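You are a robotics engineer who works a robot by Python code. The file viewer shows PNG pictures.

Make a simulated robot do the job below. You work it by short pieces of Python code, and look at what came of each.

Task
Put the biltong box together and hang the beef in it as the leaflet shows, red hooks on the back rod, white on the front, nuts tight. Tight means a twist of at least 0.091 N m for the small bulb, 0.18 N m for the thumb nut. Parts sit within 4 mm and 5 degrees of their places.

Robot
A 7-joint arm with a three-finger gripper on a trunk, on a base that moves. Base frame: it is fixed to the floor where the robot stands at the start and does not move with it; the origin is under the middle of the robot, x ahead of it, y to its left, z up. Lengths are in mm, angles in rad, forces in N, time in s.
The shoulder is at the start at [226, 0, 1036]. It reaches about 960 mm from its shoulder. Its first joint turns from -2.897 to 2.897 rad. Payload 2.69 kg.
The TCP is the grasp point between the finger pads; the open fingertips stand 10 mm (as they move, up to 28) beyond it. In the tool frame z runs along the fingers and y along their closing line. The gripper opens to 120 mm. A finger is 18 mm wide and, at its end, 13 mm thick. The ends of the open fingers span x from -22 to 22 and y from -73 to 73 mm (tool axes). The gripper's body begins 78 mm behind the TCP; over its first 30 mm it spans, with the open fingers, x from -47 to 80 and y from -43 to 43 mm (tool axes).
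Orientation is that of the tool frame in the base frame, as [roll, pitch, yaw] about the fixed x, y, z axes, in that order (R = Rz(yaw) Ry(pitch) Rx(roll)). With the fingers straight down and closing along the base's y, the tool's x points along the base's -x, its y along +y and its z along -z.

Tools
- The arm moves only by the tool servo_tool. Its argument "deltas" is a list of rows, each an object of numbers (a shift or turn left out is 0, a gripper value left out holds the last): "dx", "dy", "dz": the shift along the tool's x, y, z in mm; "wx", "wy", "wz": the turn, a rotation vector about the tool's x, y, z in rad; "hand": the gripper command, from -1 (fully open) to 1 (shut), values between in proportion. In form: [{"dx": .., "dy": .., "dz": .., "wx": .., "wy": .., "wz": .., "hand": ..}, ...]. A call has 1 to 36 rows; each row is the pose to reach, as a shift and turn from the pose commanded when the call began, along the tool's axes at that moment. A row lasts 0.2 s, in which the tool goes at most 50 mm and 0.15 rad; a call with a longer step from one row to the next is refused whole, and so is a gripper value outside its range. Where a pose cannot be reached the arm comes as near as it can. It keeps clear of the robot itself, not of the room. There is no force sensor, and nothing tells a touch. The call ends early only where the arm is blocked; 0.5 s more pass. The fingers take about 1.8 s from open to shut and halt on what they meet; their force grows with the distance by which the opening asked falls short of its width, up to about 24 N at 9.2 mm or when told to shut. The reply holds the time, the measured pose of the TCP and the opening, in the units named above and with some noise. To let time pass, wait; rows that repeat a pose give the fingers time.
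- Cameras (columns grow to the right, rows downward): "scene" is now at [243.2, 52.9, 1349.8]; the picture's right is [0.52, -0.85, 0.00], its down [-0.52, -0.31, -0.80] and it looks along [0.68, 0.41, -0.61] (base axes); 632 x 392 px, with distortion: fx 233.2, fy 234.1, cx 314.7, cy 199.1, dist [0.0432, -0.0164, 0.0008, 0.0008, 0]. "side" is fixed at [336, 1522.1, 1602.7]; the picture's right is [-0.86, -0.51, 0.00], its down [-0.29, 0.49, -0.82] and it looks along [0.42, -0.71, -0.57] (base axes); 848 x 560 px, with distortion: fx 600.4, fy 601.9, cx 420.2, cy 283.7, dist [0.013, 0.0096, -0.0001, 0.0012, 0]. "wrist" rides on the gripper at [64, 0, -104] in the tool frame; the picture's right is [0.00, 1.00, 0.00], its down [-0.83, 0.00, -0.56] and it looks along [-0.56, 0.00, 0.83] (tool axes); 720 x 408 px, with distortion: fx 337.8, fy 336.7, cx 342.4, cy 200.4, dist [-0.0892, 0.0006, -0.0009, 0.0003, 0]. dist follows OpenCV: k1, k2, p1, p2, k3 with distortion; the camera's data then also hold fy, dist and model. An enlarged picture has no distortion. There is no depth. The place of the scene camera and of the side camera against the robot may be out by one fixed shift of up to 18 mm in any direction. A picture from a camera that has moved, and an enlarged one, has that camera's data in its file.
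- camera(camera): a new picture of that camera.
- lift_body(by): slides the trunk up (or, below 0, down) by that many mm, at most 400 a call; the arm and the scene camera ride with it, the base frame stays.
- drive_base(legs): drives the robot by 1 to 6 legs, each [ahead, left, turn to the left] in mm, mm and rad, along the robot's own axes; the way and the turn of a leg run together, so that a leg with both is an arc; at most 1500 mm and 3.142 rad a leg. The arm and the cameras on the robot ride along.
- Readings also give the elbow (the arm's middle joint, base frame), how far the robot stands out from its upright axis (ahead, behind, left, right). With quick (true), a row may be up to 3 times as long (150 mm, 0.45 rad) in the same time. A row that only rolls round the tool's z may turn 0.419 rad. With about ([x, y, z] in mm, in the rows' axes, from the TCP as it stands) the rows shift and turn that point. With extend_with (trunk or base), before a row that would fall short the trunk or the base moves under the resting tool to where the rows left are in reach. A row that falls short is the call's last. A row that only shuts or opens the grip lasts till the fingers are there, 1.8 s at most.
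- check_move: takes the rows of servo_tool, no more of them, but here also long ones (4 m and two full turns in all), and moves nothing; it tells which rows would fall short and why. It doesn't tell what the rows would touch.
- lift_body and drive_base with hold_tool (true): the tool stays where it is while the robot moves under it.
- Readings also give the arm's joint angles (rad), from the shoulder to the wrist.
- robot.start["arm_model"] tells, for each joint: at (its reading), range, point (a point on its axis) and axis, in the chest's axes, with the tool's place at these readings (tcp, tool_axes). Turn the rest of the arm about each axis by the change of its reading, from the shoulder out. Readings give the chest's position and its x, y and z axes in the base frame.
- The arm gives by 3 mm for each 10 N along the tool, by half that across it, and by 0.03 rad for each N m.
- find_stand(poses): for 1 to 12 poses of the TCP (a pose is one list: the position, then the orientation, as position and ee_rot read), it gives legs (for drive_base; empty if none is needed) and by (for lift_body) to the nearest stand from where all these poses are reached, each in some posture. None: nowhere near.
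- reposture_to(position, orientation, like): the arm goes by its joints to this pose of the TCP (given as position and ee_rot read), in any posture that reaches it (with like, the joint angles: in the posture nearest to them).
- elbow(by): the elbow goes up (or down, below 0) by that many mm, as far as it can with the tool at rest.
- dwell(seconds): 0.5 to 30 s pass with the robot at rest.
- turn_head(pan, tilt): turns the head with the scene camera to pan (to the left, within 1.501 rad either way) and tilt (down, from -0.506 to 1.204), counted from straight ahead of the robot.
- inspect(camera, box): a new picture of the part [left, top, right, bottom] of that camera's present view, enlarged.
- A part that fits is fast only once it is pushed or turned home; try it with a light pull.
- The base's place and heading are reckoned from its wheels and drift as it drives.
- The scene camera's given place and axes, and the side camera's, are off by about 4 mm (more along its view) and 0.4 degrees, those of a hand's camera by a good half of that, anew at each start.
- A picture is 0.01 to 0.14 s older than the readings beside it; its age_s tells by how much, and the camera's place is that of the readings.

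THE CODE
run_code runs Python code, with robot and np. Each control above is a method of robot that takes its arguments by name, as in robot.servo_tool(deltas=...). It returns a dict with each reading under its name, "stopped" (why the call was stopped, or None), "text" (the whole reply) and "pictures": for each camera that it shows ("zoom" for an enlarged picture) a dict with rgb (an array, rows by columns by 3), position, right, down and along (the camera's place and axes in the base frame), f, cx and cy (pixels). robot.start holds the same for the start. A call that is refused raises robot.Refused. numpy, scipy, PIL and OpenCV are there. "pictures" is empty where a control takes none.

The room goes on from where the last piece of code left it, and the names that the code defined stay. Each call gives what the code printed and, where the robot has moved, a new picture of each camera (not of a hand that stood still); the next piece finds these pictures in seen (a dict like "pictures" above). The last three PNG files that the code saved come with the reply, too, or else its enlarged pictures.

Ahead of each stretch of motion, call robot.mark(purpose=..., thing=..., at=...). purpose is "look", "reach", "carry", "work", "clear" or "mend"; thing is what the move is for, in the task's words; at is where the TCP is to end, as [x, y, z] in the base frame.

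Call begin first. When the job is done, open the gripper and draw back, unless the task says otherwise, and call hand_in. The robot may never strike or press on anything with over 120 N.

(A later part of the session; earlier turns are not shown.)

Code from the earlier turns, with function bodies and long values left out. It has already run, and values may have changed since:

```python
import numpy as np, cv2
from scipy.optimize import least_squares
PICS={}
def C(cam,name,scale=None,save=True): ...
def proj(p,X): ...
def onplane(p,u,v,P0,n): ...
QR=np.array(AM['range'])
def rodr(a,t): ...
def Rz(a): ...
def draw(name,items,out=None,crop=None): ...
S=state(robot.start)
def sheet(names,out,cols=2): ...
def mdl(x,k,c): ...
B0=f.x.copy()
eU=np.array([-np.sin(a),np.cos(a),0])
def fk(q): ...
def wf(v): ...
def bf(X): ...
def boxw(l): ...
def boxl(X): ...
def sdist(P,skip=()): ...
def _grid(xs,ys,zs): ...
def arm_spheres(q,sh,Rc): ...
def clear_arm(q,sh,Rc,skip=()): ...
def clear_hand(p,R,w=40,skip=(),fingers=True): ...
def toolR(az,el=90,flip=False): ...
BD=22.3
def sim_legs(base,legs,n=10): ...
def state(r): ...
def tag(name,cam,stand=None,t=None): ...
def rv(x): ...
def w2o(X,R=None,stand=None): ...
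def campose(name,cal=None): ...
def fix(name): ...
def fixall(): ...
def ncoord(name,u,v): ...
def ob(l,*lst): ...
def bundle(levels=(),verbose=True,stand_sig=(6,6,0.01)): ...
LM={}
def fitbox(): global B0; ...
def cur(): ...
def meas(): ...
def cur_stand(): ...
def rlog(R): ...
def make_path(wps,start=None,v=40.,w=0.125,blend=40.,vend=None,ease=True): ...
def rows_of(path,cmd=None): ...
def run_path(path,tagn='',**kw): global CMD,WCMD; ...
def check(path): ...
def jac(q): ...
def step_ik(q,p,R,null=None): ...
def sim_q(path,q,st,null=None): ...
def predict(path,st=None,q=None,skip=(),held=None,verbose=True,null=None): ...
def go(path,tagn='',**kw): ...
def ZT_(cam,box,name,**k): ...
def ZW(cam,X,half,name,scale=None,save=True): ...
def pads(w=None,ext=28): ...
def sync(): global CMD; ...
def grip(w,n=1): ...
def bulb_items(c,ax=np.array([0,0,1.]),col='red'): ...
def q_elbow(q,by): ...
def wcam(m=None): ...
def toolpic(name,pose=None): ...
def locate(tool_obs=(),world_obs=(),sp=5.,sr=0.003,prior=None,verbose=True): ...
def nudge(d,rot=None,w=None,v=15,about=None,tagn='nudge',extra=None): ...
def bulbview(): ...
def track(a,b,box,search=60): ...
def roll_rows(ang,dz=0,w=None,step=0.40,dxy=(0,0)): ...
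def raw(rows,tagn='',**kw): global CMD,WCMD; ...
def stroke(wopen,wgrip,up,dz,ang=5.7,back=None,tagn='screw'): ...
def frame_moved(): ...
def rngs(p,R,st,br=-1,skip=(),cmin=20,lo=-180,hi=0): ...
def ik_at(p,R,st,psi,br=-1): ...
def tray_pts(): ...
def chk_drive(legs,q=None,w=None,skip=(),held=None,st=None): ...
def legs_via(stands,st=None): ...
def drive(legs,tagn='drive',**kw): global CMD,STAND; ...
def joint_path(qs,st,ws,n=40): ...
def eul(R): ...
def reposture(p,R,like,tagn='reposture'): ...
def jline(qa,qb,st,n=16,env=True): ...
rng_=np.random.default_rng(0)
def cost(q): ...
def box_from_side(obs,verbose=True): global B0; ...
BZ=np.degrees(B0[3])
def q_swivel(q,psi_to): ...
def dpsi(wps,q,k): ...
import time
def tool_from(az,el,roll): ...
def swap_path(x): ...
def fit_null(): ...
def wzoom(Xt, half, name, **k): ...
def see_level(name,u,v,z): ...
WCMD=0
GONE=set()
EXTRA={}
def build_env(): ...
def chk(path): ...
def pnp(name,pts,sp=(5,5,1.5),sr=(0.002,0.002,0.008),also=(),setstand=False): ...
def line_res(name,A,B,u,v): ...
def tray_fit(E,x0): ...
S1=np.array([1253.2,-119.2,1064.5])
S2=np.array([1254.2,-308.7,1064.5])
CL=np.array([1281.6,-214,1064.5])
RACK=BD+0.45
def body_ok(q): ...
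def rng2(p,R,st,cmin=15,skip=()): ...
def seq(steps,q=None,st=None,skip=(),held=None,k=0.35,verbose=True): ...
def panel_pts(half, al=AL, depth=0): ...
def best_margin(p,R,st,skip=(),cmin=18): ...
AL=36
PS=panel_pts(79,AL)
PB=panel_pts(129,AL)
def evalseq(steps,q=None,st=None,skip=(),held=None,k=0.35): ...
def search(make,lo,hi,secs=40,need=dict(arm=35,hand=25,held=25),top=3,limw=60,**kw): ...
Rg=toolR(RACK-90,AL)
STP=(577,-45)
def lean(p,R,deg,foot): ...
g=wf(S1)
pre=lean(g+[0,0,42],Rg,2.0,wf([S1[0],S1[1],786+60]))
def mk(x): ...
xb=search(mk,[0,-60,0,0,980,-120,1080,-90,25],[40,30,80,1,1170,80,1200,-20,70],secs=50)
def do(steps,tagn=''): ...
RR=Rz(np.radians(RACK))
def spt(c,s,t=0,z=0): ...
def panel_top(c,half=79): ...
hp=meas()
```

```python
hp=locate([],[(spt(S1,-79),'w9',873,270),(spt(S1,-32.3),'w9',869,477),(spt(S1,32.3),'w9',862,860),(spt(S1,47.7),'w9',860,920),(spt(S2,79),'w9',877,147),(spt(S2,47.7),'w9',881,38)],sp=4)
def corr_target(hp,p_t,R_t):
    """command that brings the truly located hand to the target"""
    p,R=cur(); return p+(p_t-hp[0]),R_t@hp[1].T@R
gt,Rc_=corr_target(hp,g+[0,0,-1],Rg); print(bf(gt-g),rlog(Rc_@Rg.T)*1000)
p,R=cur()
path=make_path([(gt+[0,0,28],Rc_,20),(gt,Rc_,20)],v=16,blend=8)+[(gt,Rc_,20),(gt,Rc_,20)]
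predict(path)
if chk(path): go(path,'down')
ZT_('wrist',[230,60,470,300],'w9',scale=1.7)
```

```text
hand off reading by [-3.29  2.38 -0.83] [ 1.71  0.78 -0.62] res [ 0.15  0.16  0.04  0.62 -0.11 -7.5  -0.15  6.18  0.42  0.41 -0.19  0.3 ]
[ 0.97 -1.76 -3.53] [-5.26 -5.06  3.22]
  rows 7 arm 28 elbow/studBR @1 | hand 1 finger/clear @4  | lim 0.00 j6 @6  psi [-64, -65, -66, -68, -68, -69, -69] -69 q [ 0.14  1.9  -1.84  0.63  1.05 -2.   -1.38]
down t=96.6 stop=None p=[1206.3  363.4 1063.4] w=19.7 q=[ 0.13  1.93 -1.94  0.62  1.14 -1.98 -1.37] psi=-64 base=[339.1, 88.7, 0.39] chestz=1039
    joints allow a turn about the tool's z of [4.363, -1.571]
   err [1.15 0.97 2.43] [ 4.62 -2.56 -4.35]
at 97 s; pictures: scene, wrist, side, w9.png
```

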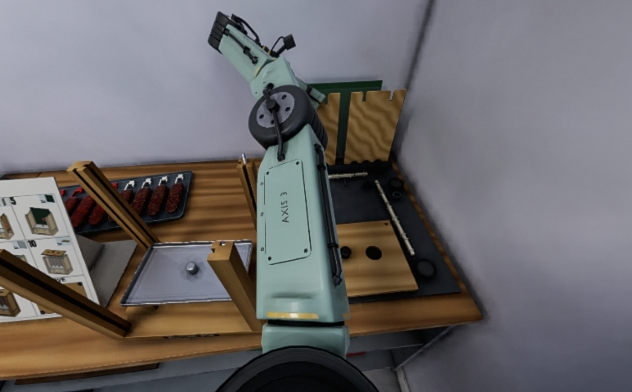

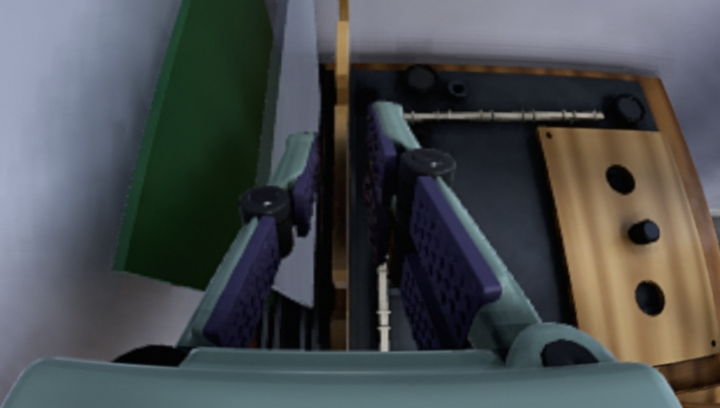

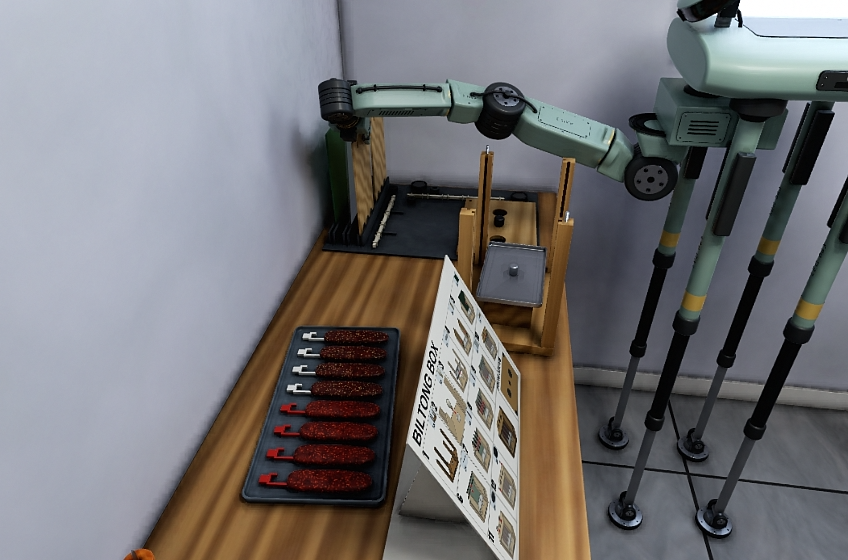

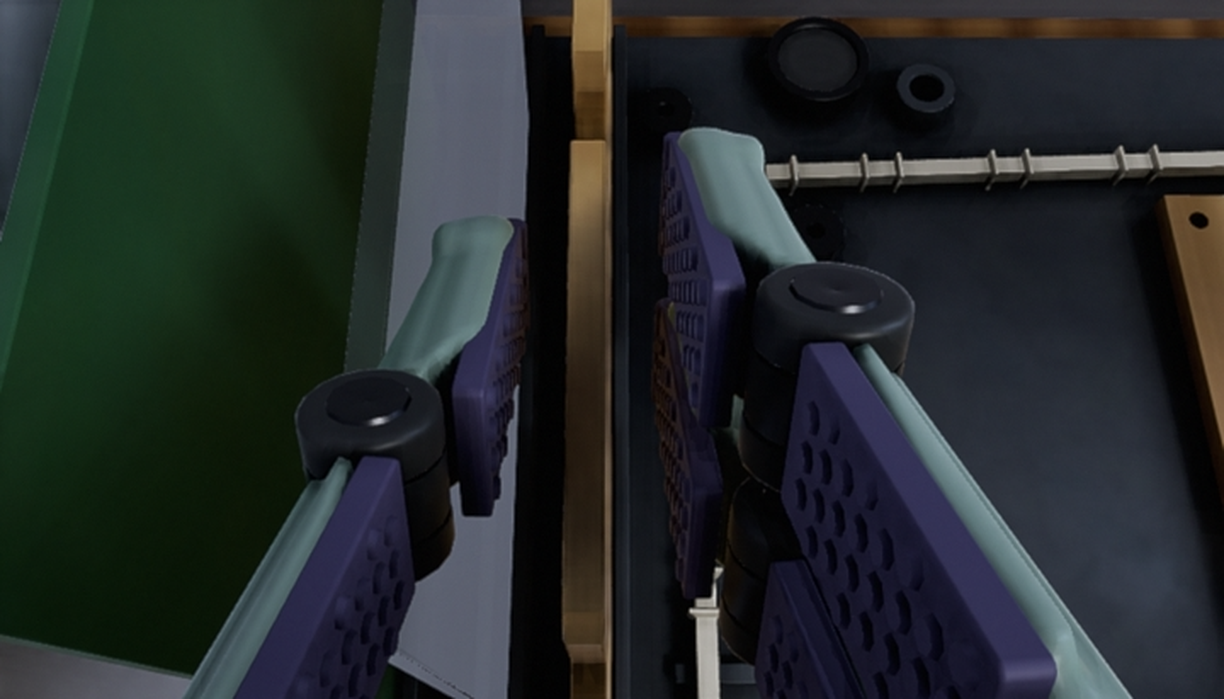

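```python
p,R=cur(); p=p+R@[0,-0.8,0]
go([(p,R,20),(p,R,0)],'grip')
GONE.add('s1'); build_env()
def lift_wps(c,lean_deg=2.0,up=46):
    p,R=cur(); p1,R1=lean(p+[0,0,up],R,lean_deg,wf([c[0],c[1],786+up+20])); return [(p+[0,0,15],R),(p1,R1)]
LW=lift_wps(S1); RP=toolR(BZ,AL); top_R=boxw([0,-137,279+14])
def mk(x):
    p1,R1=LW[-1]
    return [('h',PS,('rack',)),('m',LW,dict(v=22,blend=8,ease=False)),('h',PS,()),
      ('m',[(p1+wf([-50,-5,x[0]]),R1),(wf(x[1:4]),toolR(BZ+x[4],AL))],dict(blend=30,v=44,w=0.14)),('d',[(x[5],x[6])]),
      ('m',[(boxw([x[7],-137-x[8],279+28]),toolR(BZ+x[9],AL)),(top_R+[0,0,12],RP)],dict(blend=30,v=44,w=0.14))]
xb=search(mk,[0,1000,-350,1150,-80,300,20,-20,30,-15],[25,1190,-120,1370,0,390,160,20,100,5],secs=50,need=dict(arm=35,hand=1,held=20))
```

```text
grip t=98.4 stop=None p=[1207.7  362.  1063.9] w=5.2 q=[ 0.11  1.92 -1.94  0.58  1.14 -1.97 -1.41] psi=-64 base=[339.1, 88.7, 0.39] chestz=1039
    joints allow a turn about the tool's z of [4.363, -1.571]
   err [ 1.81 -0.74  2.93] [-3.03 12.73  2.94]
488 30.9 [   1. 1169. -257. 1190.  -55.  324.   87.    1.   88.  -11.] {'rows': 18.0, 'arm': 34.28, 'hand': 13.71, 'held': 7.81, 'short': 0.01, 'body': 0.0, 'lim': 0.0}
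488 30.9 [  10. 1172. -277. 1200.  -55.  364.   78.   14.   85.  -13.] {'rows': 18.0, 'arm': 34.28, 'hand': 13.71, 'held': 7.81, 'short': 0.01, 'body': 0.0, 'lim': 0.0}
488 30.9 [  10. 1190. -285. 1222.  -56.  337.   81.   -3.   78.  -14.] {'rows': 18.0, 'arm': 34.28, 'hand': 13.71, 'held': 7.81, 'short': 0.01, 'body': 0.0, 'lim': 0.0}
at 98 s; pictures: scene, wrist, side
```

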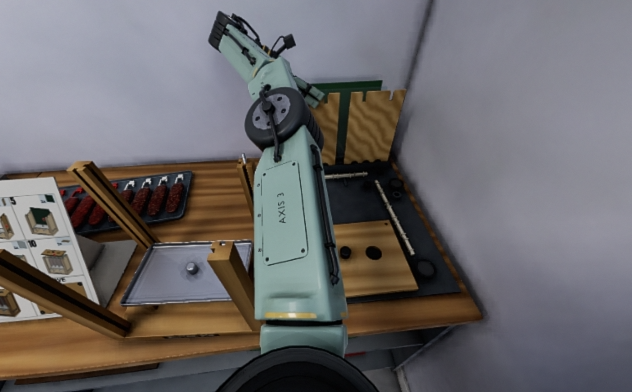

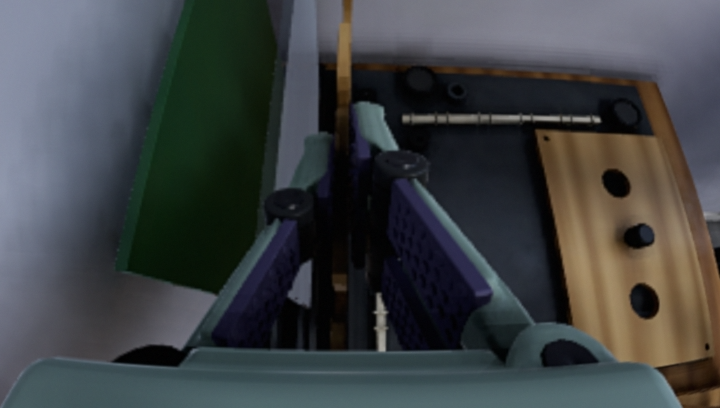

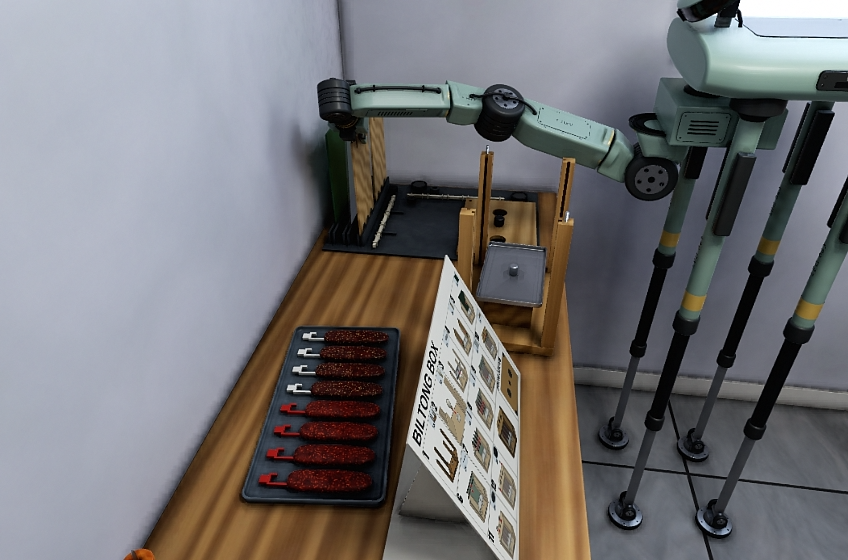

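```python
robot.mark(purpose='carry',thing='side panel',at=w2o(boxw([0,-137,0])).tolist())
xb=np.array([12,1160,-250,1200,-55,335,85,1,85,-11.])
steps=mk(xb); seq(steps)
pa=make_path(LW,v=22,blend=8,ease=False); pb=make_path(steps[3][1],start=pa[-1][:2],**steps[3][2]); path=pa+pb
if chk(path): go(path,'lift')
```

```text
rows 2 arm 34 elbow/studBR @0 | hand 14 finger/clear @0 | held 22 clear @1 | lim 0.00 j6 @1  psi [-65, -66] -66 q [ 0.14  1.98 -1.89  0.64  1.11 -2.01 -1.4 ]
  rows 7 arm 59 upper/postFR @0 | hand 53 finger/clear @0 | held 14 rack @0 | lim 0.00 j2 @4  psi [-56, -56, -63, -67, -69, -73, -77] -77 q [ 0.97  2.11 -1.32  1.5   1.14 -1.82 -1.7 ]
  drive: arm 122 elbow/wallR @0 | hand 132 hand/studBR @8 | held 75 s2 @0 | base 96 end shoulder [335.  85.] -0.0
  rows 9 arm 206 fore/postFR @0 | hand 157 hand/studBR @0 | held 8 studBR @8 | lim 0.03 j2 @6  psi [-80, -83, -88, -94, -99, -104, -105, -105, -105] -105 q [ 0.98  2.13 -0.68  1.45  1.43 -1.75 -2.45]
lift t=101.0 stop=None p=[1168.   208.1 1203.8] w=5.2 q=[ 0.95  2.08 -1.28  1.49  1.09 -1.86 -1.72] psi=-80 base=[339.0, 88.8, 0.39] chestz=1038
    joints allow a turn about the tool's z of [4.712, -1.222]
   err [0.66 0.88 3.8 ] [ 2.23  1.43 -0.86]
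at 101 s; pictures: scene, wrist, side
```

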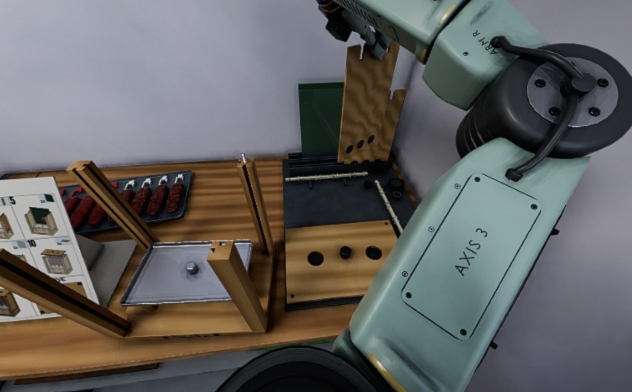

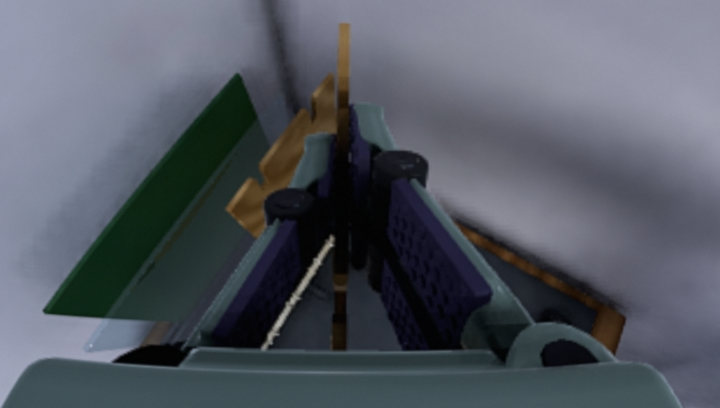

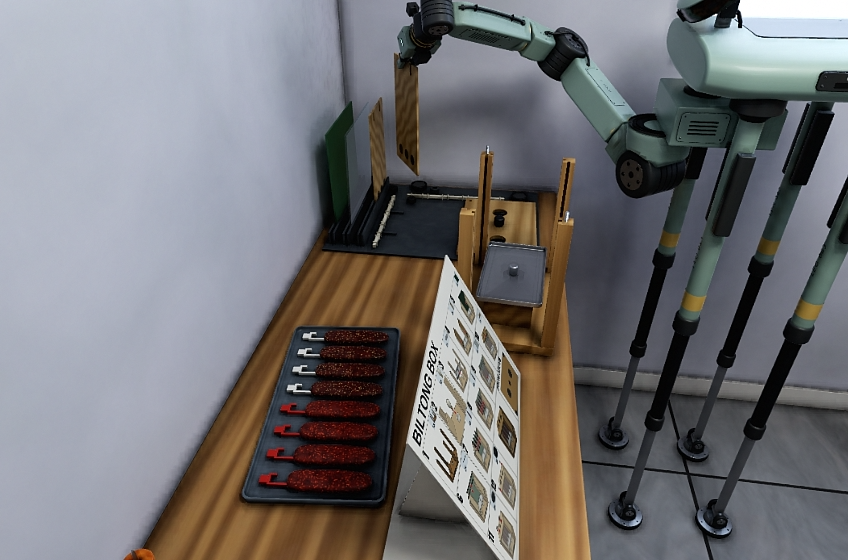

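```python
do.held=PS; do.skip=()
ok=do(steps[4:],'carry')
def corners(side,half=79): return [boxw([s*half,side*137,0]) for s in (-1,1)]
def look_posts(P,z=12,hs=20,hc=15):
    ns=[]
    for i,X in enumerate(P):
        ZW('side',X+[0,0,z],hs,'A%d'%i,scale=0.76,save=False); ns.append('A%d'%i)
    for i,X in enumerate(P):
        ZW('scene',X+[0,0,z],hc,'B%d'%i,scale=1.02,save=False); ns.append('B%d'%i)
    sheet(ns,'t1')
look_posts(corners(-1))
```

```text
drive: arm 122 elbow/wallR @0 | hand 135 hand/studBR @8 | held 75 postBR @9 | base 96 end shoulder [335.  85.] 0.0
drive t=103.2 stop=None p=[ 898.3  234.4 1203.1] w=5.2 q=[ 0.95  2.08 -1.28  1.49  1.1  -1.86 -1.72] psi=-80 base=[70.2, 120.6, 0.385] chestz=1038
   shoulder [ 337.63   84.48 1038.4 ] heading -0.3
  rows 9 arm 205 fore/postFR @0 | hand 160 hand/studBR @0 | held 8 studBR @8 | lim 0.03 j2 @7  psi [-82, -85, -89, -94, -100, -105, -105, -105, -105] -105 q [ 0.97  2.13 -0.67  1.45  1.44 -1.75 -2.45]
carry t=106.2 stop=None p=[ 768.6  349.9 1390. ] w=5.2 q=[ 0.96  2.14 -0.68  1.44  1.43 -1.76 -2.46] psi=-105 base=[69.7, 120.7, 0.385] chestz=1038
    joints allow a turn about the tool's z of [5.411, -0.524]
   err [-0.32  0.97  0.38] [-3.12  2.62  2.01]
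t1 tile 645 429
at 106 s; pictures: scene, wrist, side, t1.png
```

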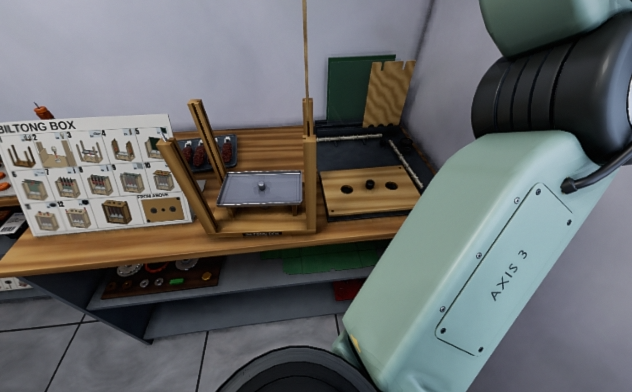

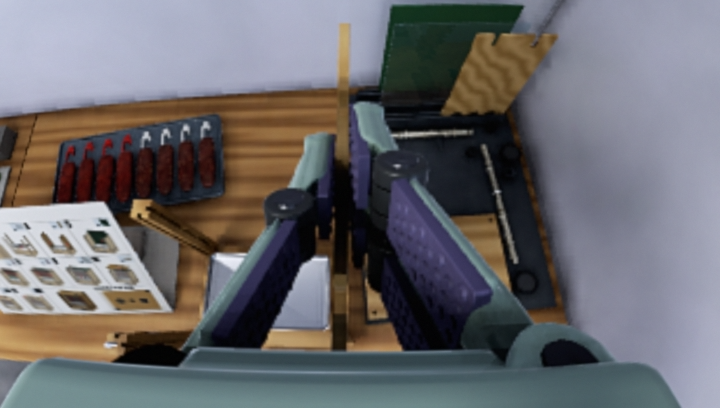

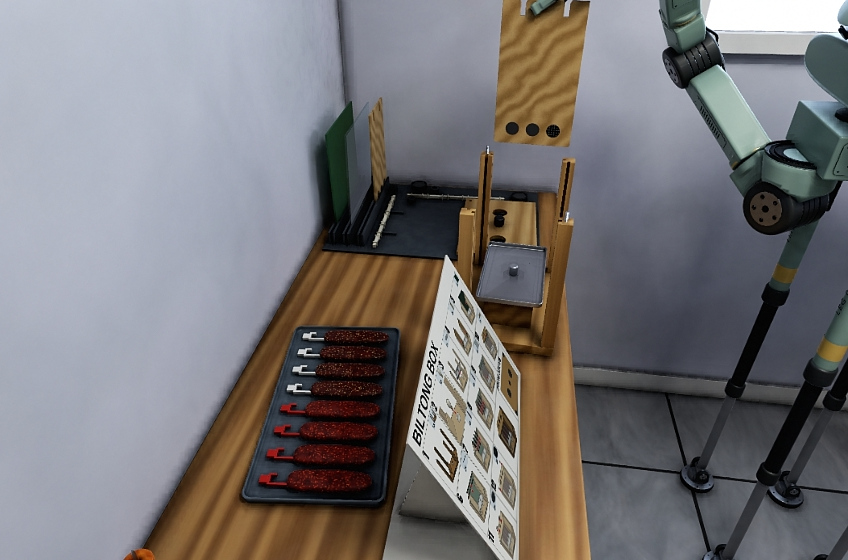

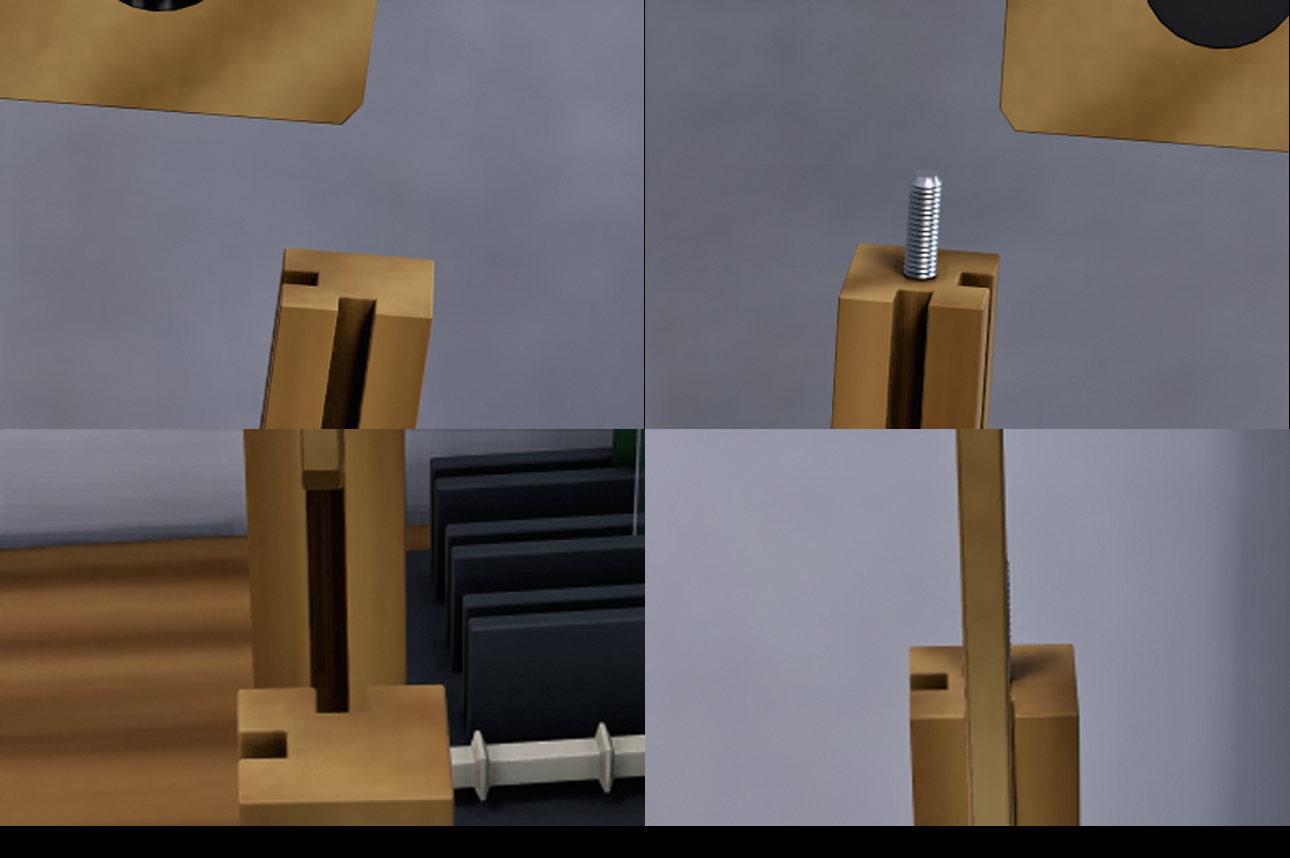

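```python
TW,TH=645,429
def T_(u,v):
    k=int(u//TW)+2*int(v//TH); return ['A0','A1','B0','B1'][k],u%TW,v%TH
def pc(k,c): return mdl(B0,k,c)
def pnp_t(lst,**kw):
    pts=[(X,*T_(u,v)[1:],T_(u,v)[0]) for X,u,v in lst]; return pnp('B0',pts,also=('B1',),**kw)
def box_t(lst): return box_from_side([(k,c,*T_(u,v)) for k,c,u,v in lst])
def fit_panel(F0,Rn,half,pts=(),lines=(),sig=(30,30,30,0.03,0.03,0.03),th=2.5):
    """F0: wanted place of the bottom edge's middle; Rn: axes (along, normal, up). pts: (local point,u,v); lines: (A,B,u,v)"""
    def W(x,L): return F0+Rn@(x[:3]+rv(x[3:])@np.array(L,float))
    def res(x):
        r=list(x/np.array(sig))
        for L,u,v in pts: n,uu,vv=T_(u,v) if not isinstance(u,str) else (u,*v); r+=list((proj(n,W(x,L))[0]-(uu,vv))/1.5)
        for A,B,u,v in lines: n,uu,vv=T_(u,v) if not isinstance(u,str) else (u,*v); r.append(line_res(n,W(x,A),W(x,B),uu,vv)/1.5)
        return np.array(r)
    f=least_squares(res,np.zeros(6),x_scale=[1,1,1,.005,.005,.005]); x=f.x; sd=np.sqrt(np.diag(np.linalg.inv(f.jac.T@f.jac)))
    print('panel: off (along,normal,up)',x[:3],'rot mrad',x[3:]*1000,'sd',sd[:3],sd[3:]*1000,'res',np.abs(f.fun[6:]*1.5).max().round(1))
    print('  corners',[x[:3]+rv(x[3:])@[s*half,0,0]-[s*half,0,0] for s in (-1,1)])
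    return x
def panel_fix(x,F0,Rn,up,tilt=0.):
    """command that puts the bottom edge 'up' above its place, upright (tilt about the normal)"""
    p,R=cur(); Q=Rn@rv([0,tilt,0])@rv(x[3:]).T@Rn.T; foot=F0+Rn@x[:3]; return F0+[0,0,up]+Q@(p-foot),Q@R
box_t([('FR','BR',286,249),('FR','FR',433,261),('FR','FL',431,319),('FR','BL',280,305),('BR','BR',860,243),('BR','FR',999,255),('BR','BL',839,298),('BR','FL',984,309)]); B0[[0,1,3]]=B0[[0,1,3]]
pnp_t([(pc('FR','BL'),238,689),(pc('FR','BR'),444,685),(pc('FR','FR'),451,797),(pc('FR','FL'),241,801),(pc('BR','BL'),909,647),(pc('BR','BR'),1073,645),(pc('BR','FR'),1079,713),(pc('BR','FL'),911,717)])
F0=boxw([0,-137,0]); Rn=Rz(B0[3]); h=79.2
x=fit_panel(F0,Rn,h,pts=[((-h+3,2.5,0),343,125),((-h,2.5,4),363,104),((h-3,2.5,0),1015,131),((h,2.5,4),1000,107),((-h+3,0,0),323,488)],
  lines=[((-h,2.5,0),(-h,2.5,200),377,1),((h,2.5,0),(h,2.5,200),1007,1),((-h,2.5,0),(h,2.5,0),2,98),((-h,2.5,0),(h,2.5,0),1288,151),((-h,0,0),(-h,0,200),980,431),((-h,0,0),(-h,0,200),991,820)])
print('camera off the plane',boxl(PICS['B0']['position']))
```

```text
box [ 855.35  169.69 1084.62] yaw 18.28 moved [0.2 0.  0. ] -0.10 deg res 1.5
  pnp [-2.77  3.18  0.17] [-0.11 -0.29 -2.57] res px 1.4
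panel: off (along,normal,up) [-4.5   0.23 29.7 ] rot mrad [ -6.23   7.7  -18.82] sd [0.11 0.78 0.32] [ 3.37  4.07 10.  ] res 0.9
  corners [array([-4.49,  1.72, 30.31]), array([-4.52, -1.26, 29.09])]
camera off the plane [-491.07 -132.12  247.13]
at 106 s; pictures: none, as the robot has not moved
```

```python
ZT_('wrist',[300,10,390,61],'wa',scale=0.9,save=False); ZT_('wrist',[300,290,390,341],'wb',scale=0.9,save=False); ZW('scene',boxw([-79,-137,40]),10,'wc2',scale=1.02,save=False); ZW('scene',boxw([-79,-137,140]),10,'wd',scale=1.02,save=False)
sheet(['wa','wb','wc2','wd'],'t2')
```

```text
t2 tile 648 397
at 106 s; pictures: t2.png
```

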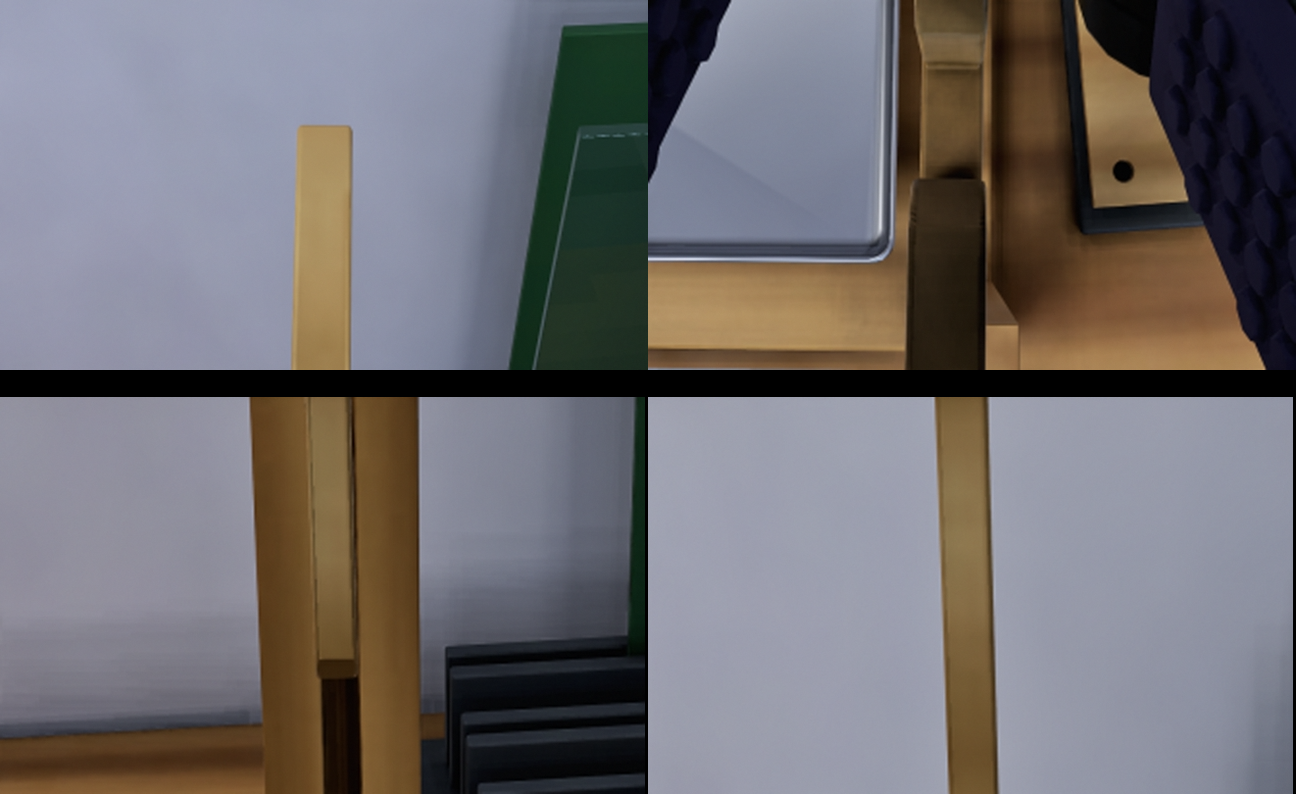

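```python
up_t=toolR(0,AL).T@[0,0,1]
a=onplane(toolpic('wa'),325,126,[0,0,0],up_t); b=onplane(toolpic('wb'),298,360,[0,0,0],up_t); print(a,b,toolR(0,AL)@a,toolR(0,AL)@b,'yaw in tool mrad',(a[1]-b[1])/np.linalg.norm(a-b)*1000)
hp=locate([],[(LM['lidholeFL'],'wb',1123-648,171),(LM['gL']+RR@[5,0,0],'wa',563,26),(LM['cL']+RR@[5,0,0],'wa',580,126)],sp=4)
A_,B_=[boxl(hp[0]+hp[1]@v) for v in (a,b)]; print(A_,B_,'yaw mrad',(A_[1]-B_[1])/(A_[0]-B_[0])*1000)
hp=meas(); A_,B_=[boxl(hp[0]+hp[1]@v) for v in (a,b)]; print(A_,B_,'yaw mrad by reading',(A_[1]-B_[1])/(A_[0]-B_[0])*1000)
```

```text
[47.13  0.42 64.87] [-32.38  -0.78 -44.57] [80.19 -0.42  0.  ] [-55.09   0.78  -0.  ] yaw in tool mrad 8.8380991552062
  hand off reading by [-1.88  0.7   2.18] [-0.59  0.08  1.54] res [ 0.34  0.26 -0.09 -0.39 -0.3   0.2 ]
[  78.67 -134.72  307.26] [ -56.6  -134.25  307.77] yaw mrad -3.5123808982625677
[  80.24 -136.11  305.1 ] [ -55.03 -135.42  305.57] yaw mrad by reading -5.053300464379653
at 106 s; pictures: none, as the robot has not moved
```

```python
def fit_panel(F0,Rn,half,pts=(),lines=(),prior={},th=2.5):
    def W(x,L): return F0+Rn@(x[:3]+rv(x[3:])@np.array(L,float))
    m=np.zeros(6); sig=np.array((30,30,30,0.03,0.03,0.03))
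    for k,(a,b) in prior.items(): m[k]=a; sig[k]=b
    def res(x):
        r=list((x-m)/sig)
        for L,u,v in pts: n,uu,vv=T_(u,v) if not isinstance(u,str) else (u,*v); r+=list((proj(n,W(x,L))[0]-(uu,vv))/1.5)
        for A,B,u,v in lines: n,uu,vv=T_(u,v) if not isinstance(u,str) else (u,*v); r.append(line_res(n,W(x,A),W(x,B),uu,vv)/1.5)
        return np.array(r)
    f=least_squares(res,m.copy(),x_scale=[1,1,1,.005,.005,.005]); x=f.x; sd=np.sqrt(np.diag(np.linalg.inv(f.jac.T@f.jac)))
    print('panel: off (along,normal,up)',x[:3],'rot mrad',x[3:]*1000,'sd',sd[:3],sd[3:]*1000,'res',np.abs(f.fun[6:]*1.5).max().round(1))
    print('  corners',[x[:3]+rv(x[3:])@[s*half,0,0]-[s*half,0,0] for s in (-1,1)])
    return x
x=fit_panel(F0,Rn,h,pts=[((-h+3,2.5,0),343,125),((-h,2.5,4),363,104),((h-3,2.5,0),1015,131),((h,2.5,4),1000,107),((-h+3,0,0),323,488)],
  lines=[((-h,2.5,0),(-h,2.5,200),377,1),((h,2.5,0),(h,2.5,200),1007,1),((-h,2.5,0),(h,2.5,0),2,98),((-h,2.5,0),(h,2.5,0),1288,151),((-h,0,0),(-h,0,200),980,431),((-h,0,0),(-h,0,200),991,820)],prior={5:(-0.004,0.002)})
pt,Rt_=panel_fix(x,F0,Rn,3.5)
path=make_path([(pt+[0,0,12],Rt_),(pt,Rt_)],v=12,blend=4)+[(pt,Rt_,WCMD)]
go(path,'align'); look_posts(corners(-1),z=6,hs=14,hc=11)
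```

```text
panel: off (along,normal,up) [-4.52  1.32 30.12] rot mrad [-6.94  2.25 -4.5 ] sd [0.1  0.21 0.12] [3.32 1.67 1.97] res 1.6
  corners [array([-4.52,  1.68, 30.3 ]), array([-4.52,  0.96, 29.95])]
align t=107.4 stop=None p=[ 775.   347.3 1365.1] w=5.2 q=[ 0.99  2.08 -0.69  1.53  1.43 -1.73 -2.42] psi=-105 base=[69.7, 120.7, 0.385] chestz=1039
    joints allow a turn about the tool's z of [5.411, -0.524]
   err [1.36 0.18 2.11] [-2.41  3.13 -3.81]
t1 tile 645 429
at 107 s; pictures: scene, wrist, side, t1.png
```

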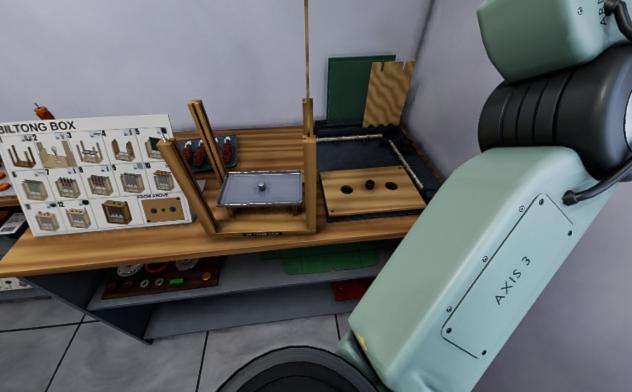

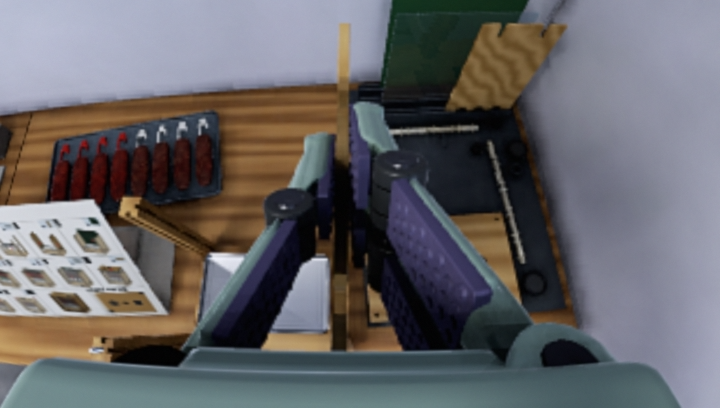

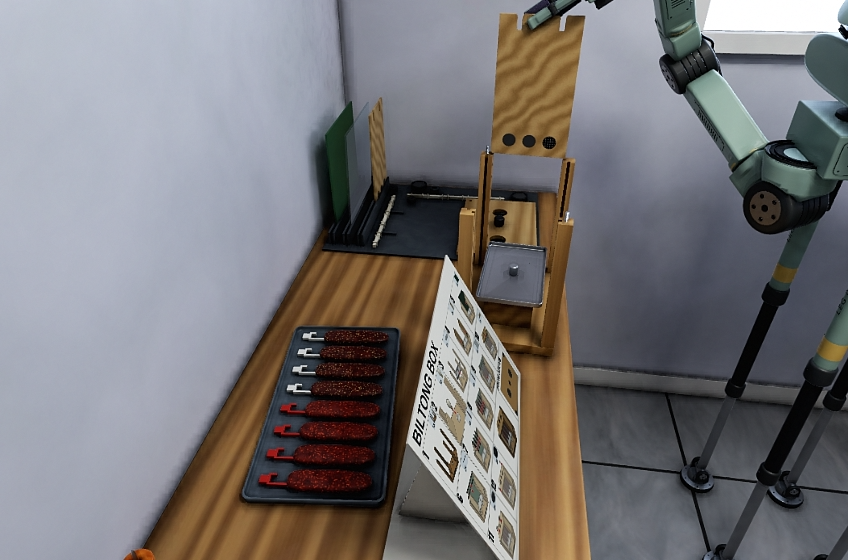

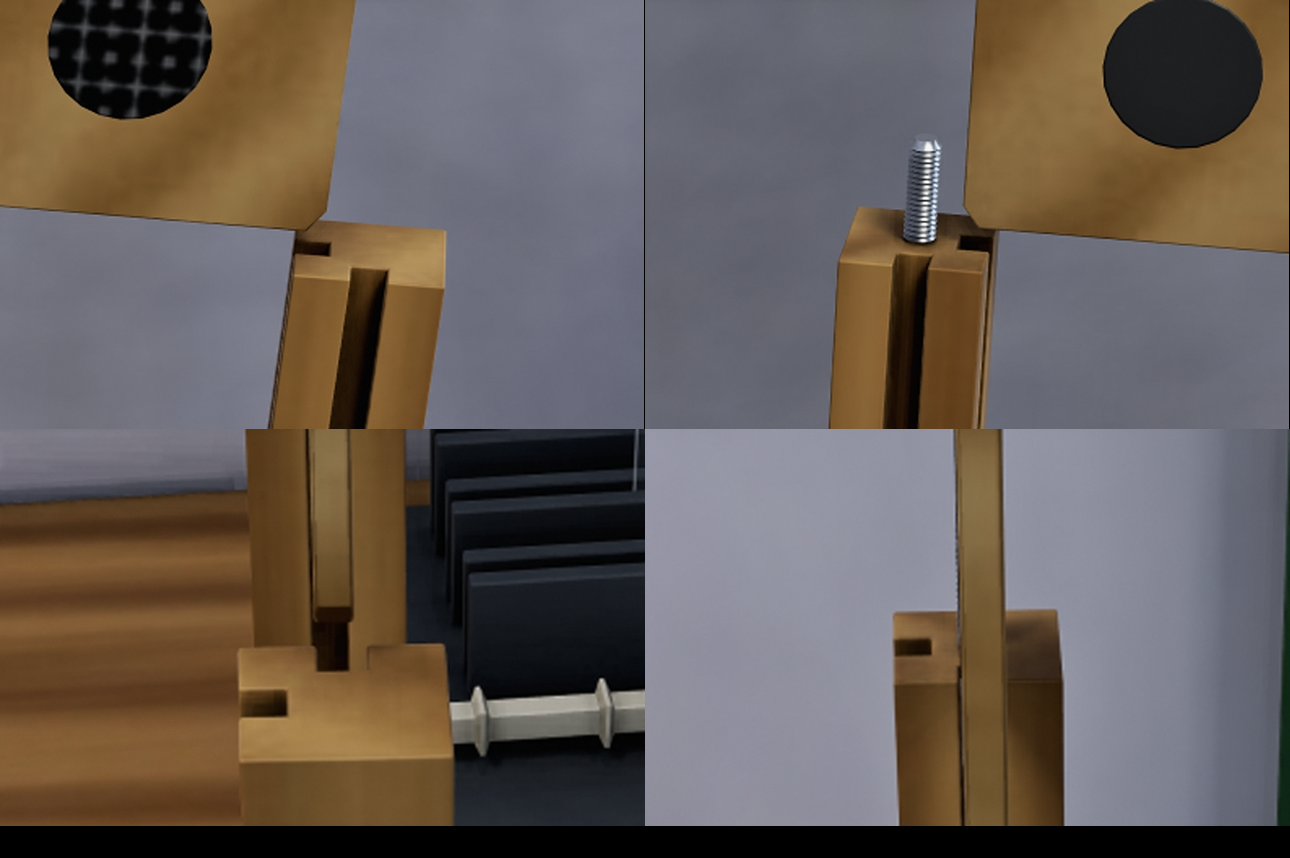

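```python
import inspect as _ins
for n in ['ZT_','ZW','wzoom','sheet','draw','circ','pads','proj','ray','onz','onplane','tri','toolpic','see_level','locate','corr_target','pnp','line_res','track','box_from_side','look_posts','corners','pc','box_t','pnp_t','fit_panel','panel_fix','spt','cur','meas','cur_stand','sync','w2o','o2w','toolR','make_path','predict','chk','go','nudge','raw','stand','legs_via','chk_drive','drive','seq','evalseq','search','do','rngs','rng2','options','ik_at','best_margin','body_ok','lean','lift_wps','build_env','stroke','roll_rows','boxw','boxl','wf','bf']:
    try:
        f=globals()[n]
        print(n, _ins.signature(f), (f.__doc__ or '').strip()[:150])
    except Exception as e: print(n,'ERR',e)
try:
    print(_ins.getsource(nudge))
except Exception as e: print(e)
print(S['text'][:1500])
print(cur()); print(B0, BZ, PS, PB, EXTRA, GONE)
```

```text
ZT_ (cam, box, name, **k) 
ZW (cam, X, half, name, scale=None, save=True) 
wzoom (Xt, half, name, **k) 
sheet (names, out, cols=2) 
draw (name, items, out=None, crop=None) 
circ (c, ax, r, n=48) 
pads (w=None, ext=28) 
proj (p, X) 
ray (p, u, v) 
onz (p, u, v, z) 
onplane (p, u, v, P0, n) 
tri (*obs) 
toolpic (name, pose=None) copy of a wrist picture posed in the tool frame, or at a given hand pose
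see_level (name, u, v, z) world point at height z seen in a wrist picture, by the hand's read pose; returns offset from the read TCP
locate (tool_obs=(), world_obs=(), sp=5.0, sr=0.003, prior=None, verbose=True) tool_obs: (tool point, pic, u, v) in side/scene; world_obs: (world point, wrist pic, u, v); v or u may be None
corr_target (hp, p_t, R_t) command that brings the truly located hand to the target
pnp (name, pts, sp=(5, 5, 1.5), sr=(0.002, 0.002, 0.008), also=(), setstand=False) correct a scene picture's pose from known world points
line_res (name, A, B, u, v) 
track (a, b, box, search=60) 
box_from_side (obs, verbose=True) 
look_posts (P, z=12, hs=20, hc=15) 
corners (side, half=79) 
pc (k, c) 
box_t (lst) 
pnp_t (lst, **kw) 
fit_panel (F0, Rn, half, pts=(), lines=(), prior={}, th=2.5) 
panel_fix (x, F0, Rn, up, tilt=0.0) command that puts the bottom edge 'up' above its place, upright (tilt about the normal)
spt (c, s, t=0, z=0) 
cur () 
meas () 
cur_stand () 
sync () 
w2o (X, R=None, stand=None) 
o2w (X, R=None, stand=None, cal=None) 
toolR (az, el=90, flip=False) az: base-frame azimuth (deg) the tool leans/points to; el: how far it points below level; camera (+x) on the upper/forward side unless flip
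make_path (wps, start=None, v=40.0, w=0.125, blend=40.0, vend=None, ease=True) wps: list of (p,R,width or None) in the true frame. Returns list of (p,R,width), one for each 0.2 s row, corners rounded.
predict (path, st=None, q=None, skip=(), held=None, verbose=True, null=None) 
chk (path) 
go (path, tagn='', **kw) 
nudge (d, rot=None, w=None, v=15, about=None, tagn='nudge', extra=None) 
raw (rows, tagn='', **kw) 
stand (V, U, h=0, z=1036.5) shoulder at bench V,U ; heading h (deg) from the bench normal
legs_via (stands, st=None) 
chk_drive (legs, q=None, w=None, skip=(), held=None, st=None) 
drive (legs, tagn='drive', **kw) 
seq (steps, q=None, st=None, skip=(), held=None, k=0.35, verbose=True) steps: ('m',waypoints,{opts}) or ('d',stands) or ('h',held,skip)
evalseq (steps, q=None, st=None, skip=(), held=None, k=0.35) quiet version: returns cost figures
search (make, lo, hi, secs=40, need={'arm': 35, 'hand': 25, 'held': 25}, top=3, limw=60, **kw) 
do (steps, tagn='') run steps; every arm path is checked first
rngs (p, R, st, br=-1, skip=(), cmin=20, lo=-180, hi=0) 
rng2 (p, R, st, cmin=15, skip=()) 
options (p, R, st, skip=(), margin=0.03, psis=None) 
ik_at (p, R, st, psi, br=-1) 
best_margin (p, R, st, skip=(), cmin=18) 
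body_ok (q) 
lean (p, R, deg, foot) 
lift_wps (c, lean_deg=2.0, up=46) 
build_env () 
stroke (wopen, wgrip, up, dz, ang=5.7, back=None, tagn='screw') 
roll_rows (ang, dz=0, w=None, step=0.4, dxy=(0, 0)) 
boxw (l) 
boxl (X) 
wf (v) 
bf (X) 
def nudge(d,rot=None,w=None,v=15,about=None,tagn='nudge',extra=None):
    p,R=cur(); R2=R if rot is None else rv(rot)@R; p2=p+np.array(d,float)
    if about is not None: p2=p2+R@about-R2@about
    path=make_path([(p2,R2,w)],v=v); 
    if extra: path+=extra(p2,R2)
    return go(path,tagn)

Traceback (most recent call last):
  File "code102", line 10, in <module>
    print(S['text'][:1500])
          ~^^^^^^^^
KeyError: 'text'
at 107 s; pictures: none, as the robot has not moved
```

```python
print(S.keys()); print(cur()); print(B0, BZ, PS, PB, EXTRA, GONE)
```

```text
dict_keys(['p', 'R', 'q', 'w', 'c', 'Rc', 'h', 'base', 't', 'el', 'sh', 'head', 'so'])
(array([ 774.72,  349.66, 1362.99]), array([[ 0.56,  0.32,  0.77],
       [ 0.18, -0.95,  0.26],
       [ 0.81, -0.01, -0.59]]))
[ 726.99  481.57 1084.62    0.32   87.14  137.09   12.84   19.22] 18.381048661171917 [[ -46.44    0.    -63.91]
 [ -66.95    0.    -49.  ]
 [ -87.47    0.    -34.1 ]
 [-107.99    0.    -19.19]
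 [-128.51    0.     -4.28]
 [-149.03    0.     10.63]
 [-169.55    0.     25.54]
 [-190.07    0.     40.45]
 [-210.59    0.     55.35]
 [-231.11    0.     70.26]
 [-251.63    0.     85.17]
 [-272.15    0.    100.08]
 [-260.54    0.    116.06]
 [-248.93    0.    132.04]
 [-237.32    0.    148.01]
 [-225.72    0.    163.99]
 [-214.11    0.    179.97]
 [-202.5     0.    195.95]
 [-190.89    0.    211.93]
 [  46.44    0.     63.91]
 [  25.92    0.     78.82]
 [   5.4     0.     93.73]
 [ -15.12    0.    108.64]
 [ -35.64    0.    123.55]
 [ -56.16    0.    138.45]
 [ -76.68    0.    153.36]
 [ -97.2     0.    168.27]
 [-117.72    0.    183.18]
 [-138.24    0.    198.09]
 [-158.76    0.    213.  ]
 [-179.28    0.    227.9 ]] [[ -75.82    0.   -104.36]
 [ -96.34    0.    -89.45]
 [-116.86    0.    -74.55]
 [-137.38    0.    -59.64]
 [-157.9     0.    -44.73]
 [-178.42    0.    -29.82]
 [-198.94    0.    -14.91]
 [-219.46    0.     -0.  ]
 [-239.98    0.     14.9 ]
 [-260.5     0.     29.81]
 [-281.02    0.     44.72]
 [-301.54    0.     59.63]
 [-282.58    0.     85.72]
 [-263.63    0.    111.81]
 [-244.67    0.    137.9 ]
 [-225.72    0.    163.99]
 [-206.76    0.    190.08]
 [-187.8     0.    216.17]
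 [-168.85    0.    242.26]
 [  75.82    0.    104.36]
 [  55.3     0.    119.27]
 [  34.79    0.    134.18]
 [  14.27    0.    149.09]
 [  -6.25    0.    164.  ]
 [ -26.77    0.    178.91]
 [ -47.29    0.    193.81]
 [ -67.81    0.    208.72]
 [ -88.33    0.    223.63]
 [-108.85    0.    238.54]
 [-129.37    0.    253.45]
 [-149.89    0.    268.36]] {'tray': (-67, 67, -113, 113, -215.5, -204), 'knob': (-9, 9, -9, 9, -215, -190)} {'s1'}
at 107 s; pictures: none, as the robot has not moved
```

View t1.png

```text
The path t1.png is not an absolute path, it should start with `/`. Maybe you meant /t1.png?
```

```python
import os; print(os.getcwd())
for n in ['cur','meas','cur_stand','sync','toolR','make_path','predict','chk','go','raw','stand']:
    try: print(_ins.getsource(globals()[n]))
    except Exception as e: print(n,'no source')
look_posts(corners(-1),z=4)
```

```text
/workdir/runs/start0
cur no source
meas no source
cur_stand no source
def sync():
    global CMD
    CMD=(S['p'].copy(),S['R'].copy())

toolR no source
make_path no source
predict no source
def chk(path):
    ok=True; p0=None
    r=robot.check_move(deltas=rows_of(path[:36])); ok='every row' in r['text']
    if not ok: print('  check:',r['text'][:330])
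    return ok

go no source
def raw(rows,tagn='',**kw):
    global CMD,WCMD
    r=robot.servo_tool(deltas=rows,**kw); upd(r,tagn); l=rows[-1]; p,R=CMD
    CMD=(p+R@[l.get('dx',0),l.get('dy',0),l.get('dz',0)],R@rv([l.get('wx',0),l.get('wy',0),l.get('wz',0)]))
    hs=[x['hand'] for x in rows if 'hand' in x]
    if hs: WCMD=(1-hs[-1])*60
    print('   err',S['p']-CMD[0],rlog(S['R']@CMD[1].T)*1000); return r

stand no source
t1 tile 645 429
at 107 s; pictures: t1.png
```

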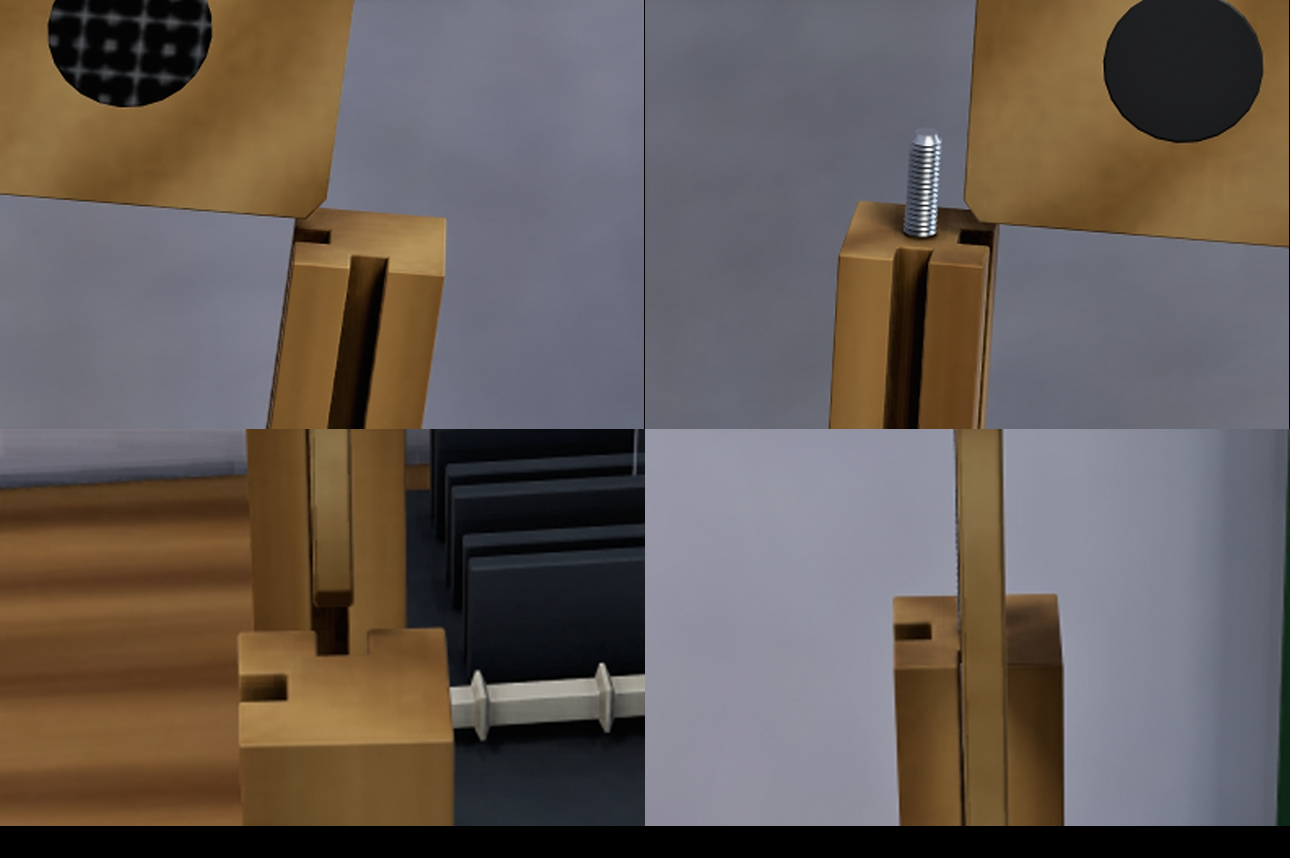

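```python
C('wrist','w0',1.5); tag('w0','wrist'); fix('w0')
P=[boxw([-87,-137,0]),boxw([87,-137,0])]
for i,X in enumerate(P): ZW('wrist',X,40,'W%d'%i,scale=0.9,save=False)
sheet(['W0','W1'],'t2')
```

```text
t2 tile 648 370
at 107 s; pictures: w0.png, t2.png
```

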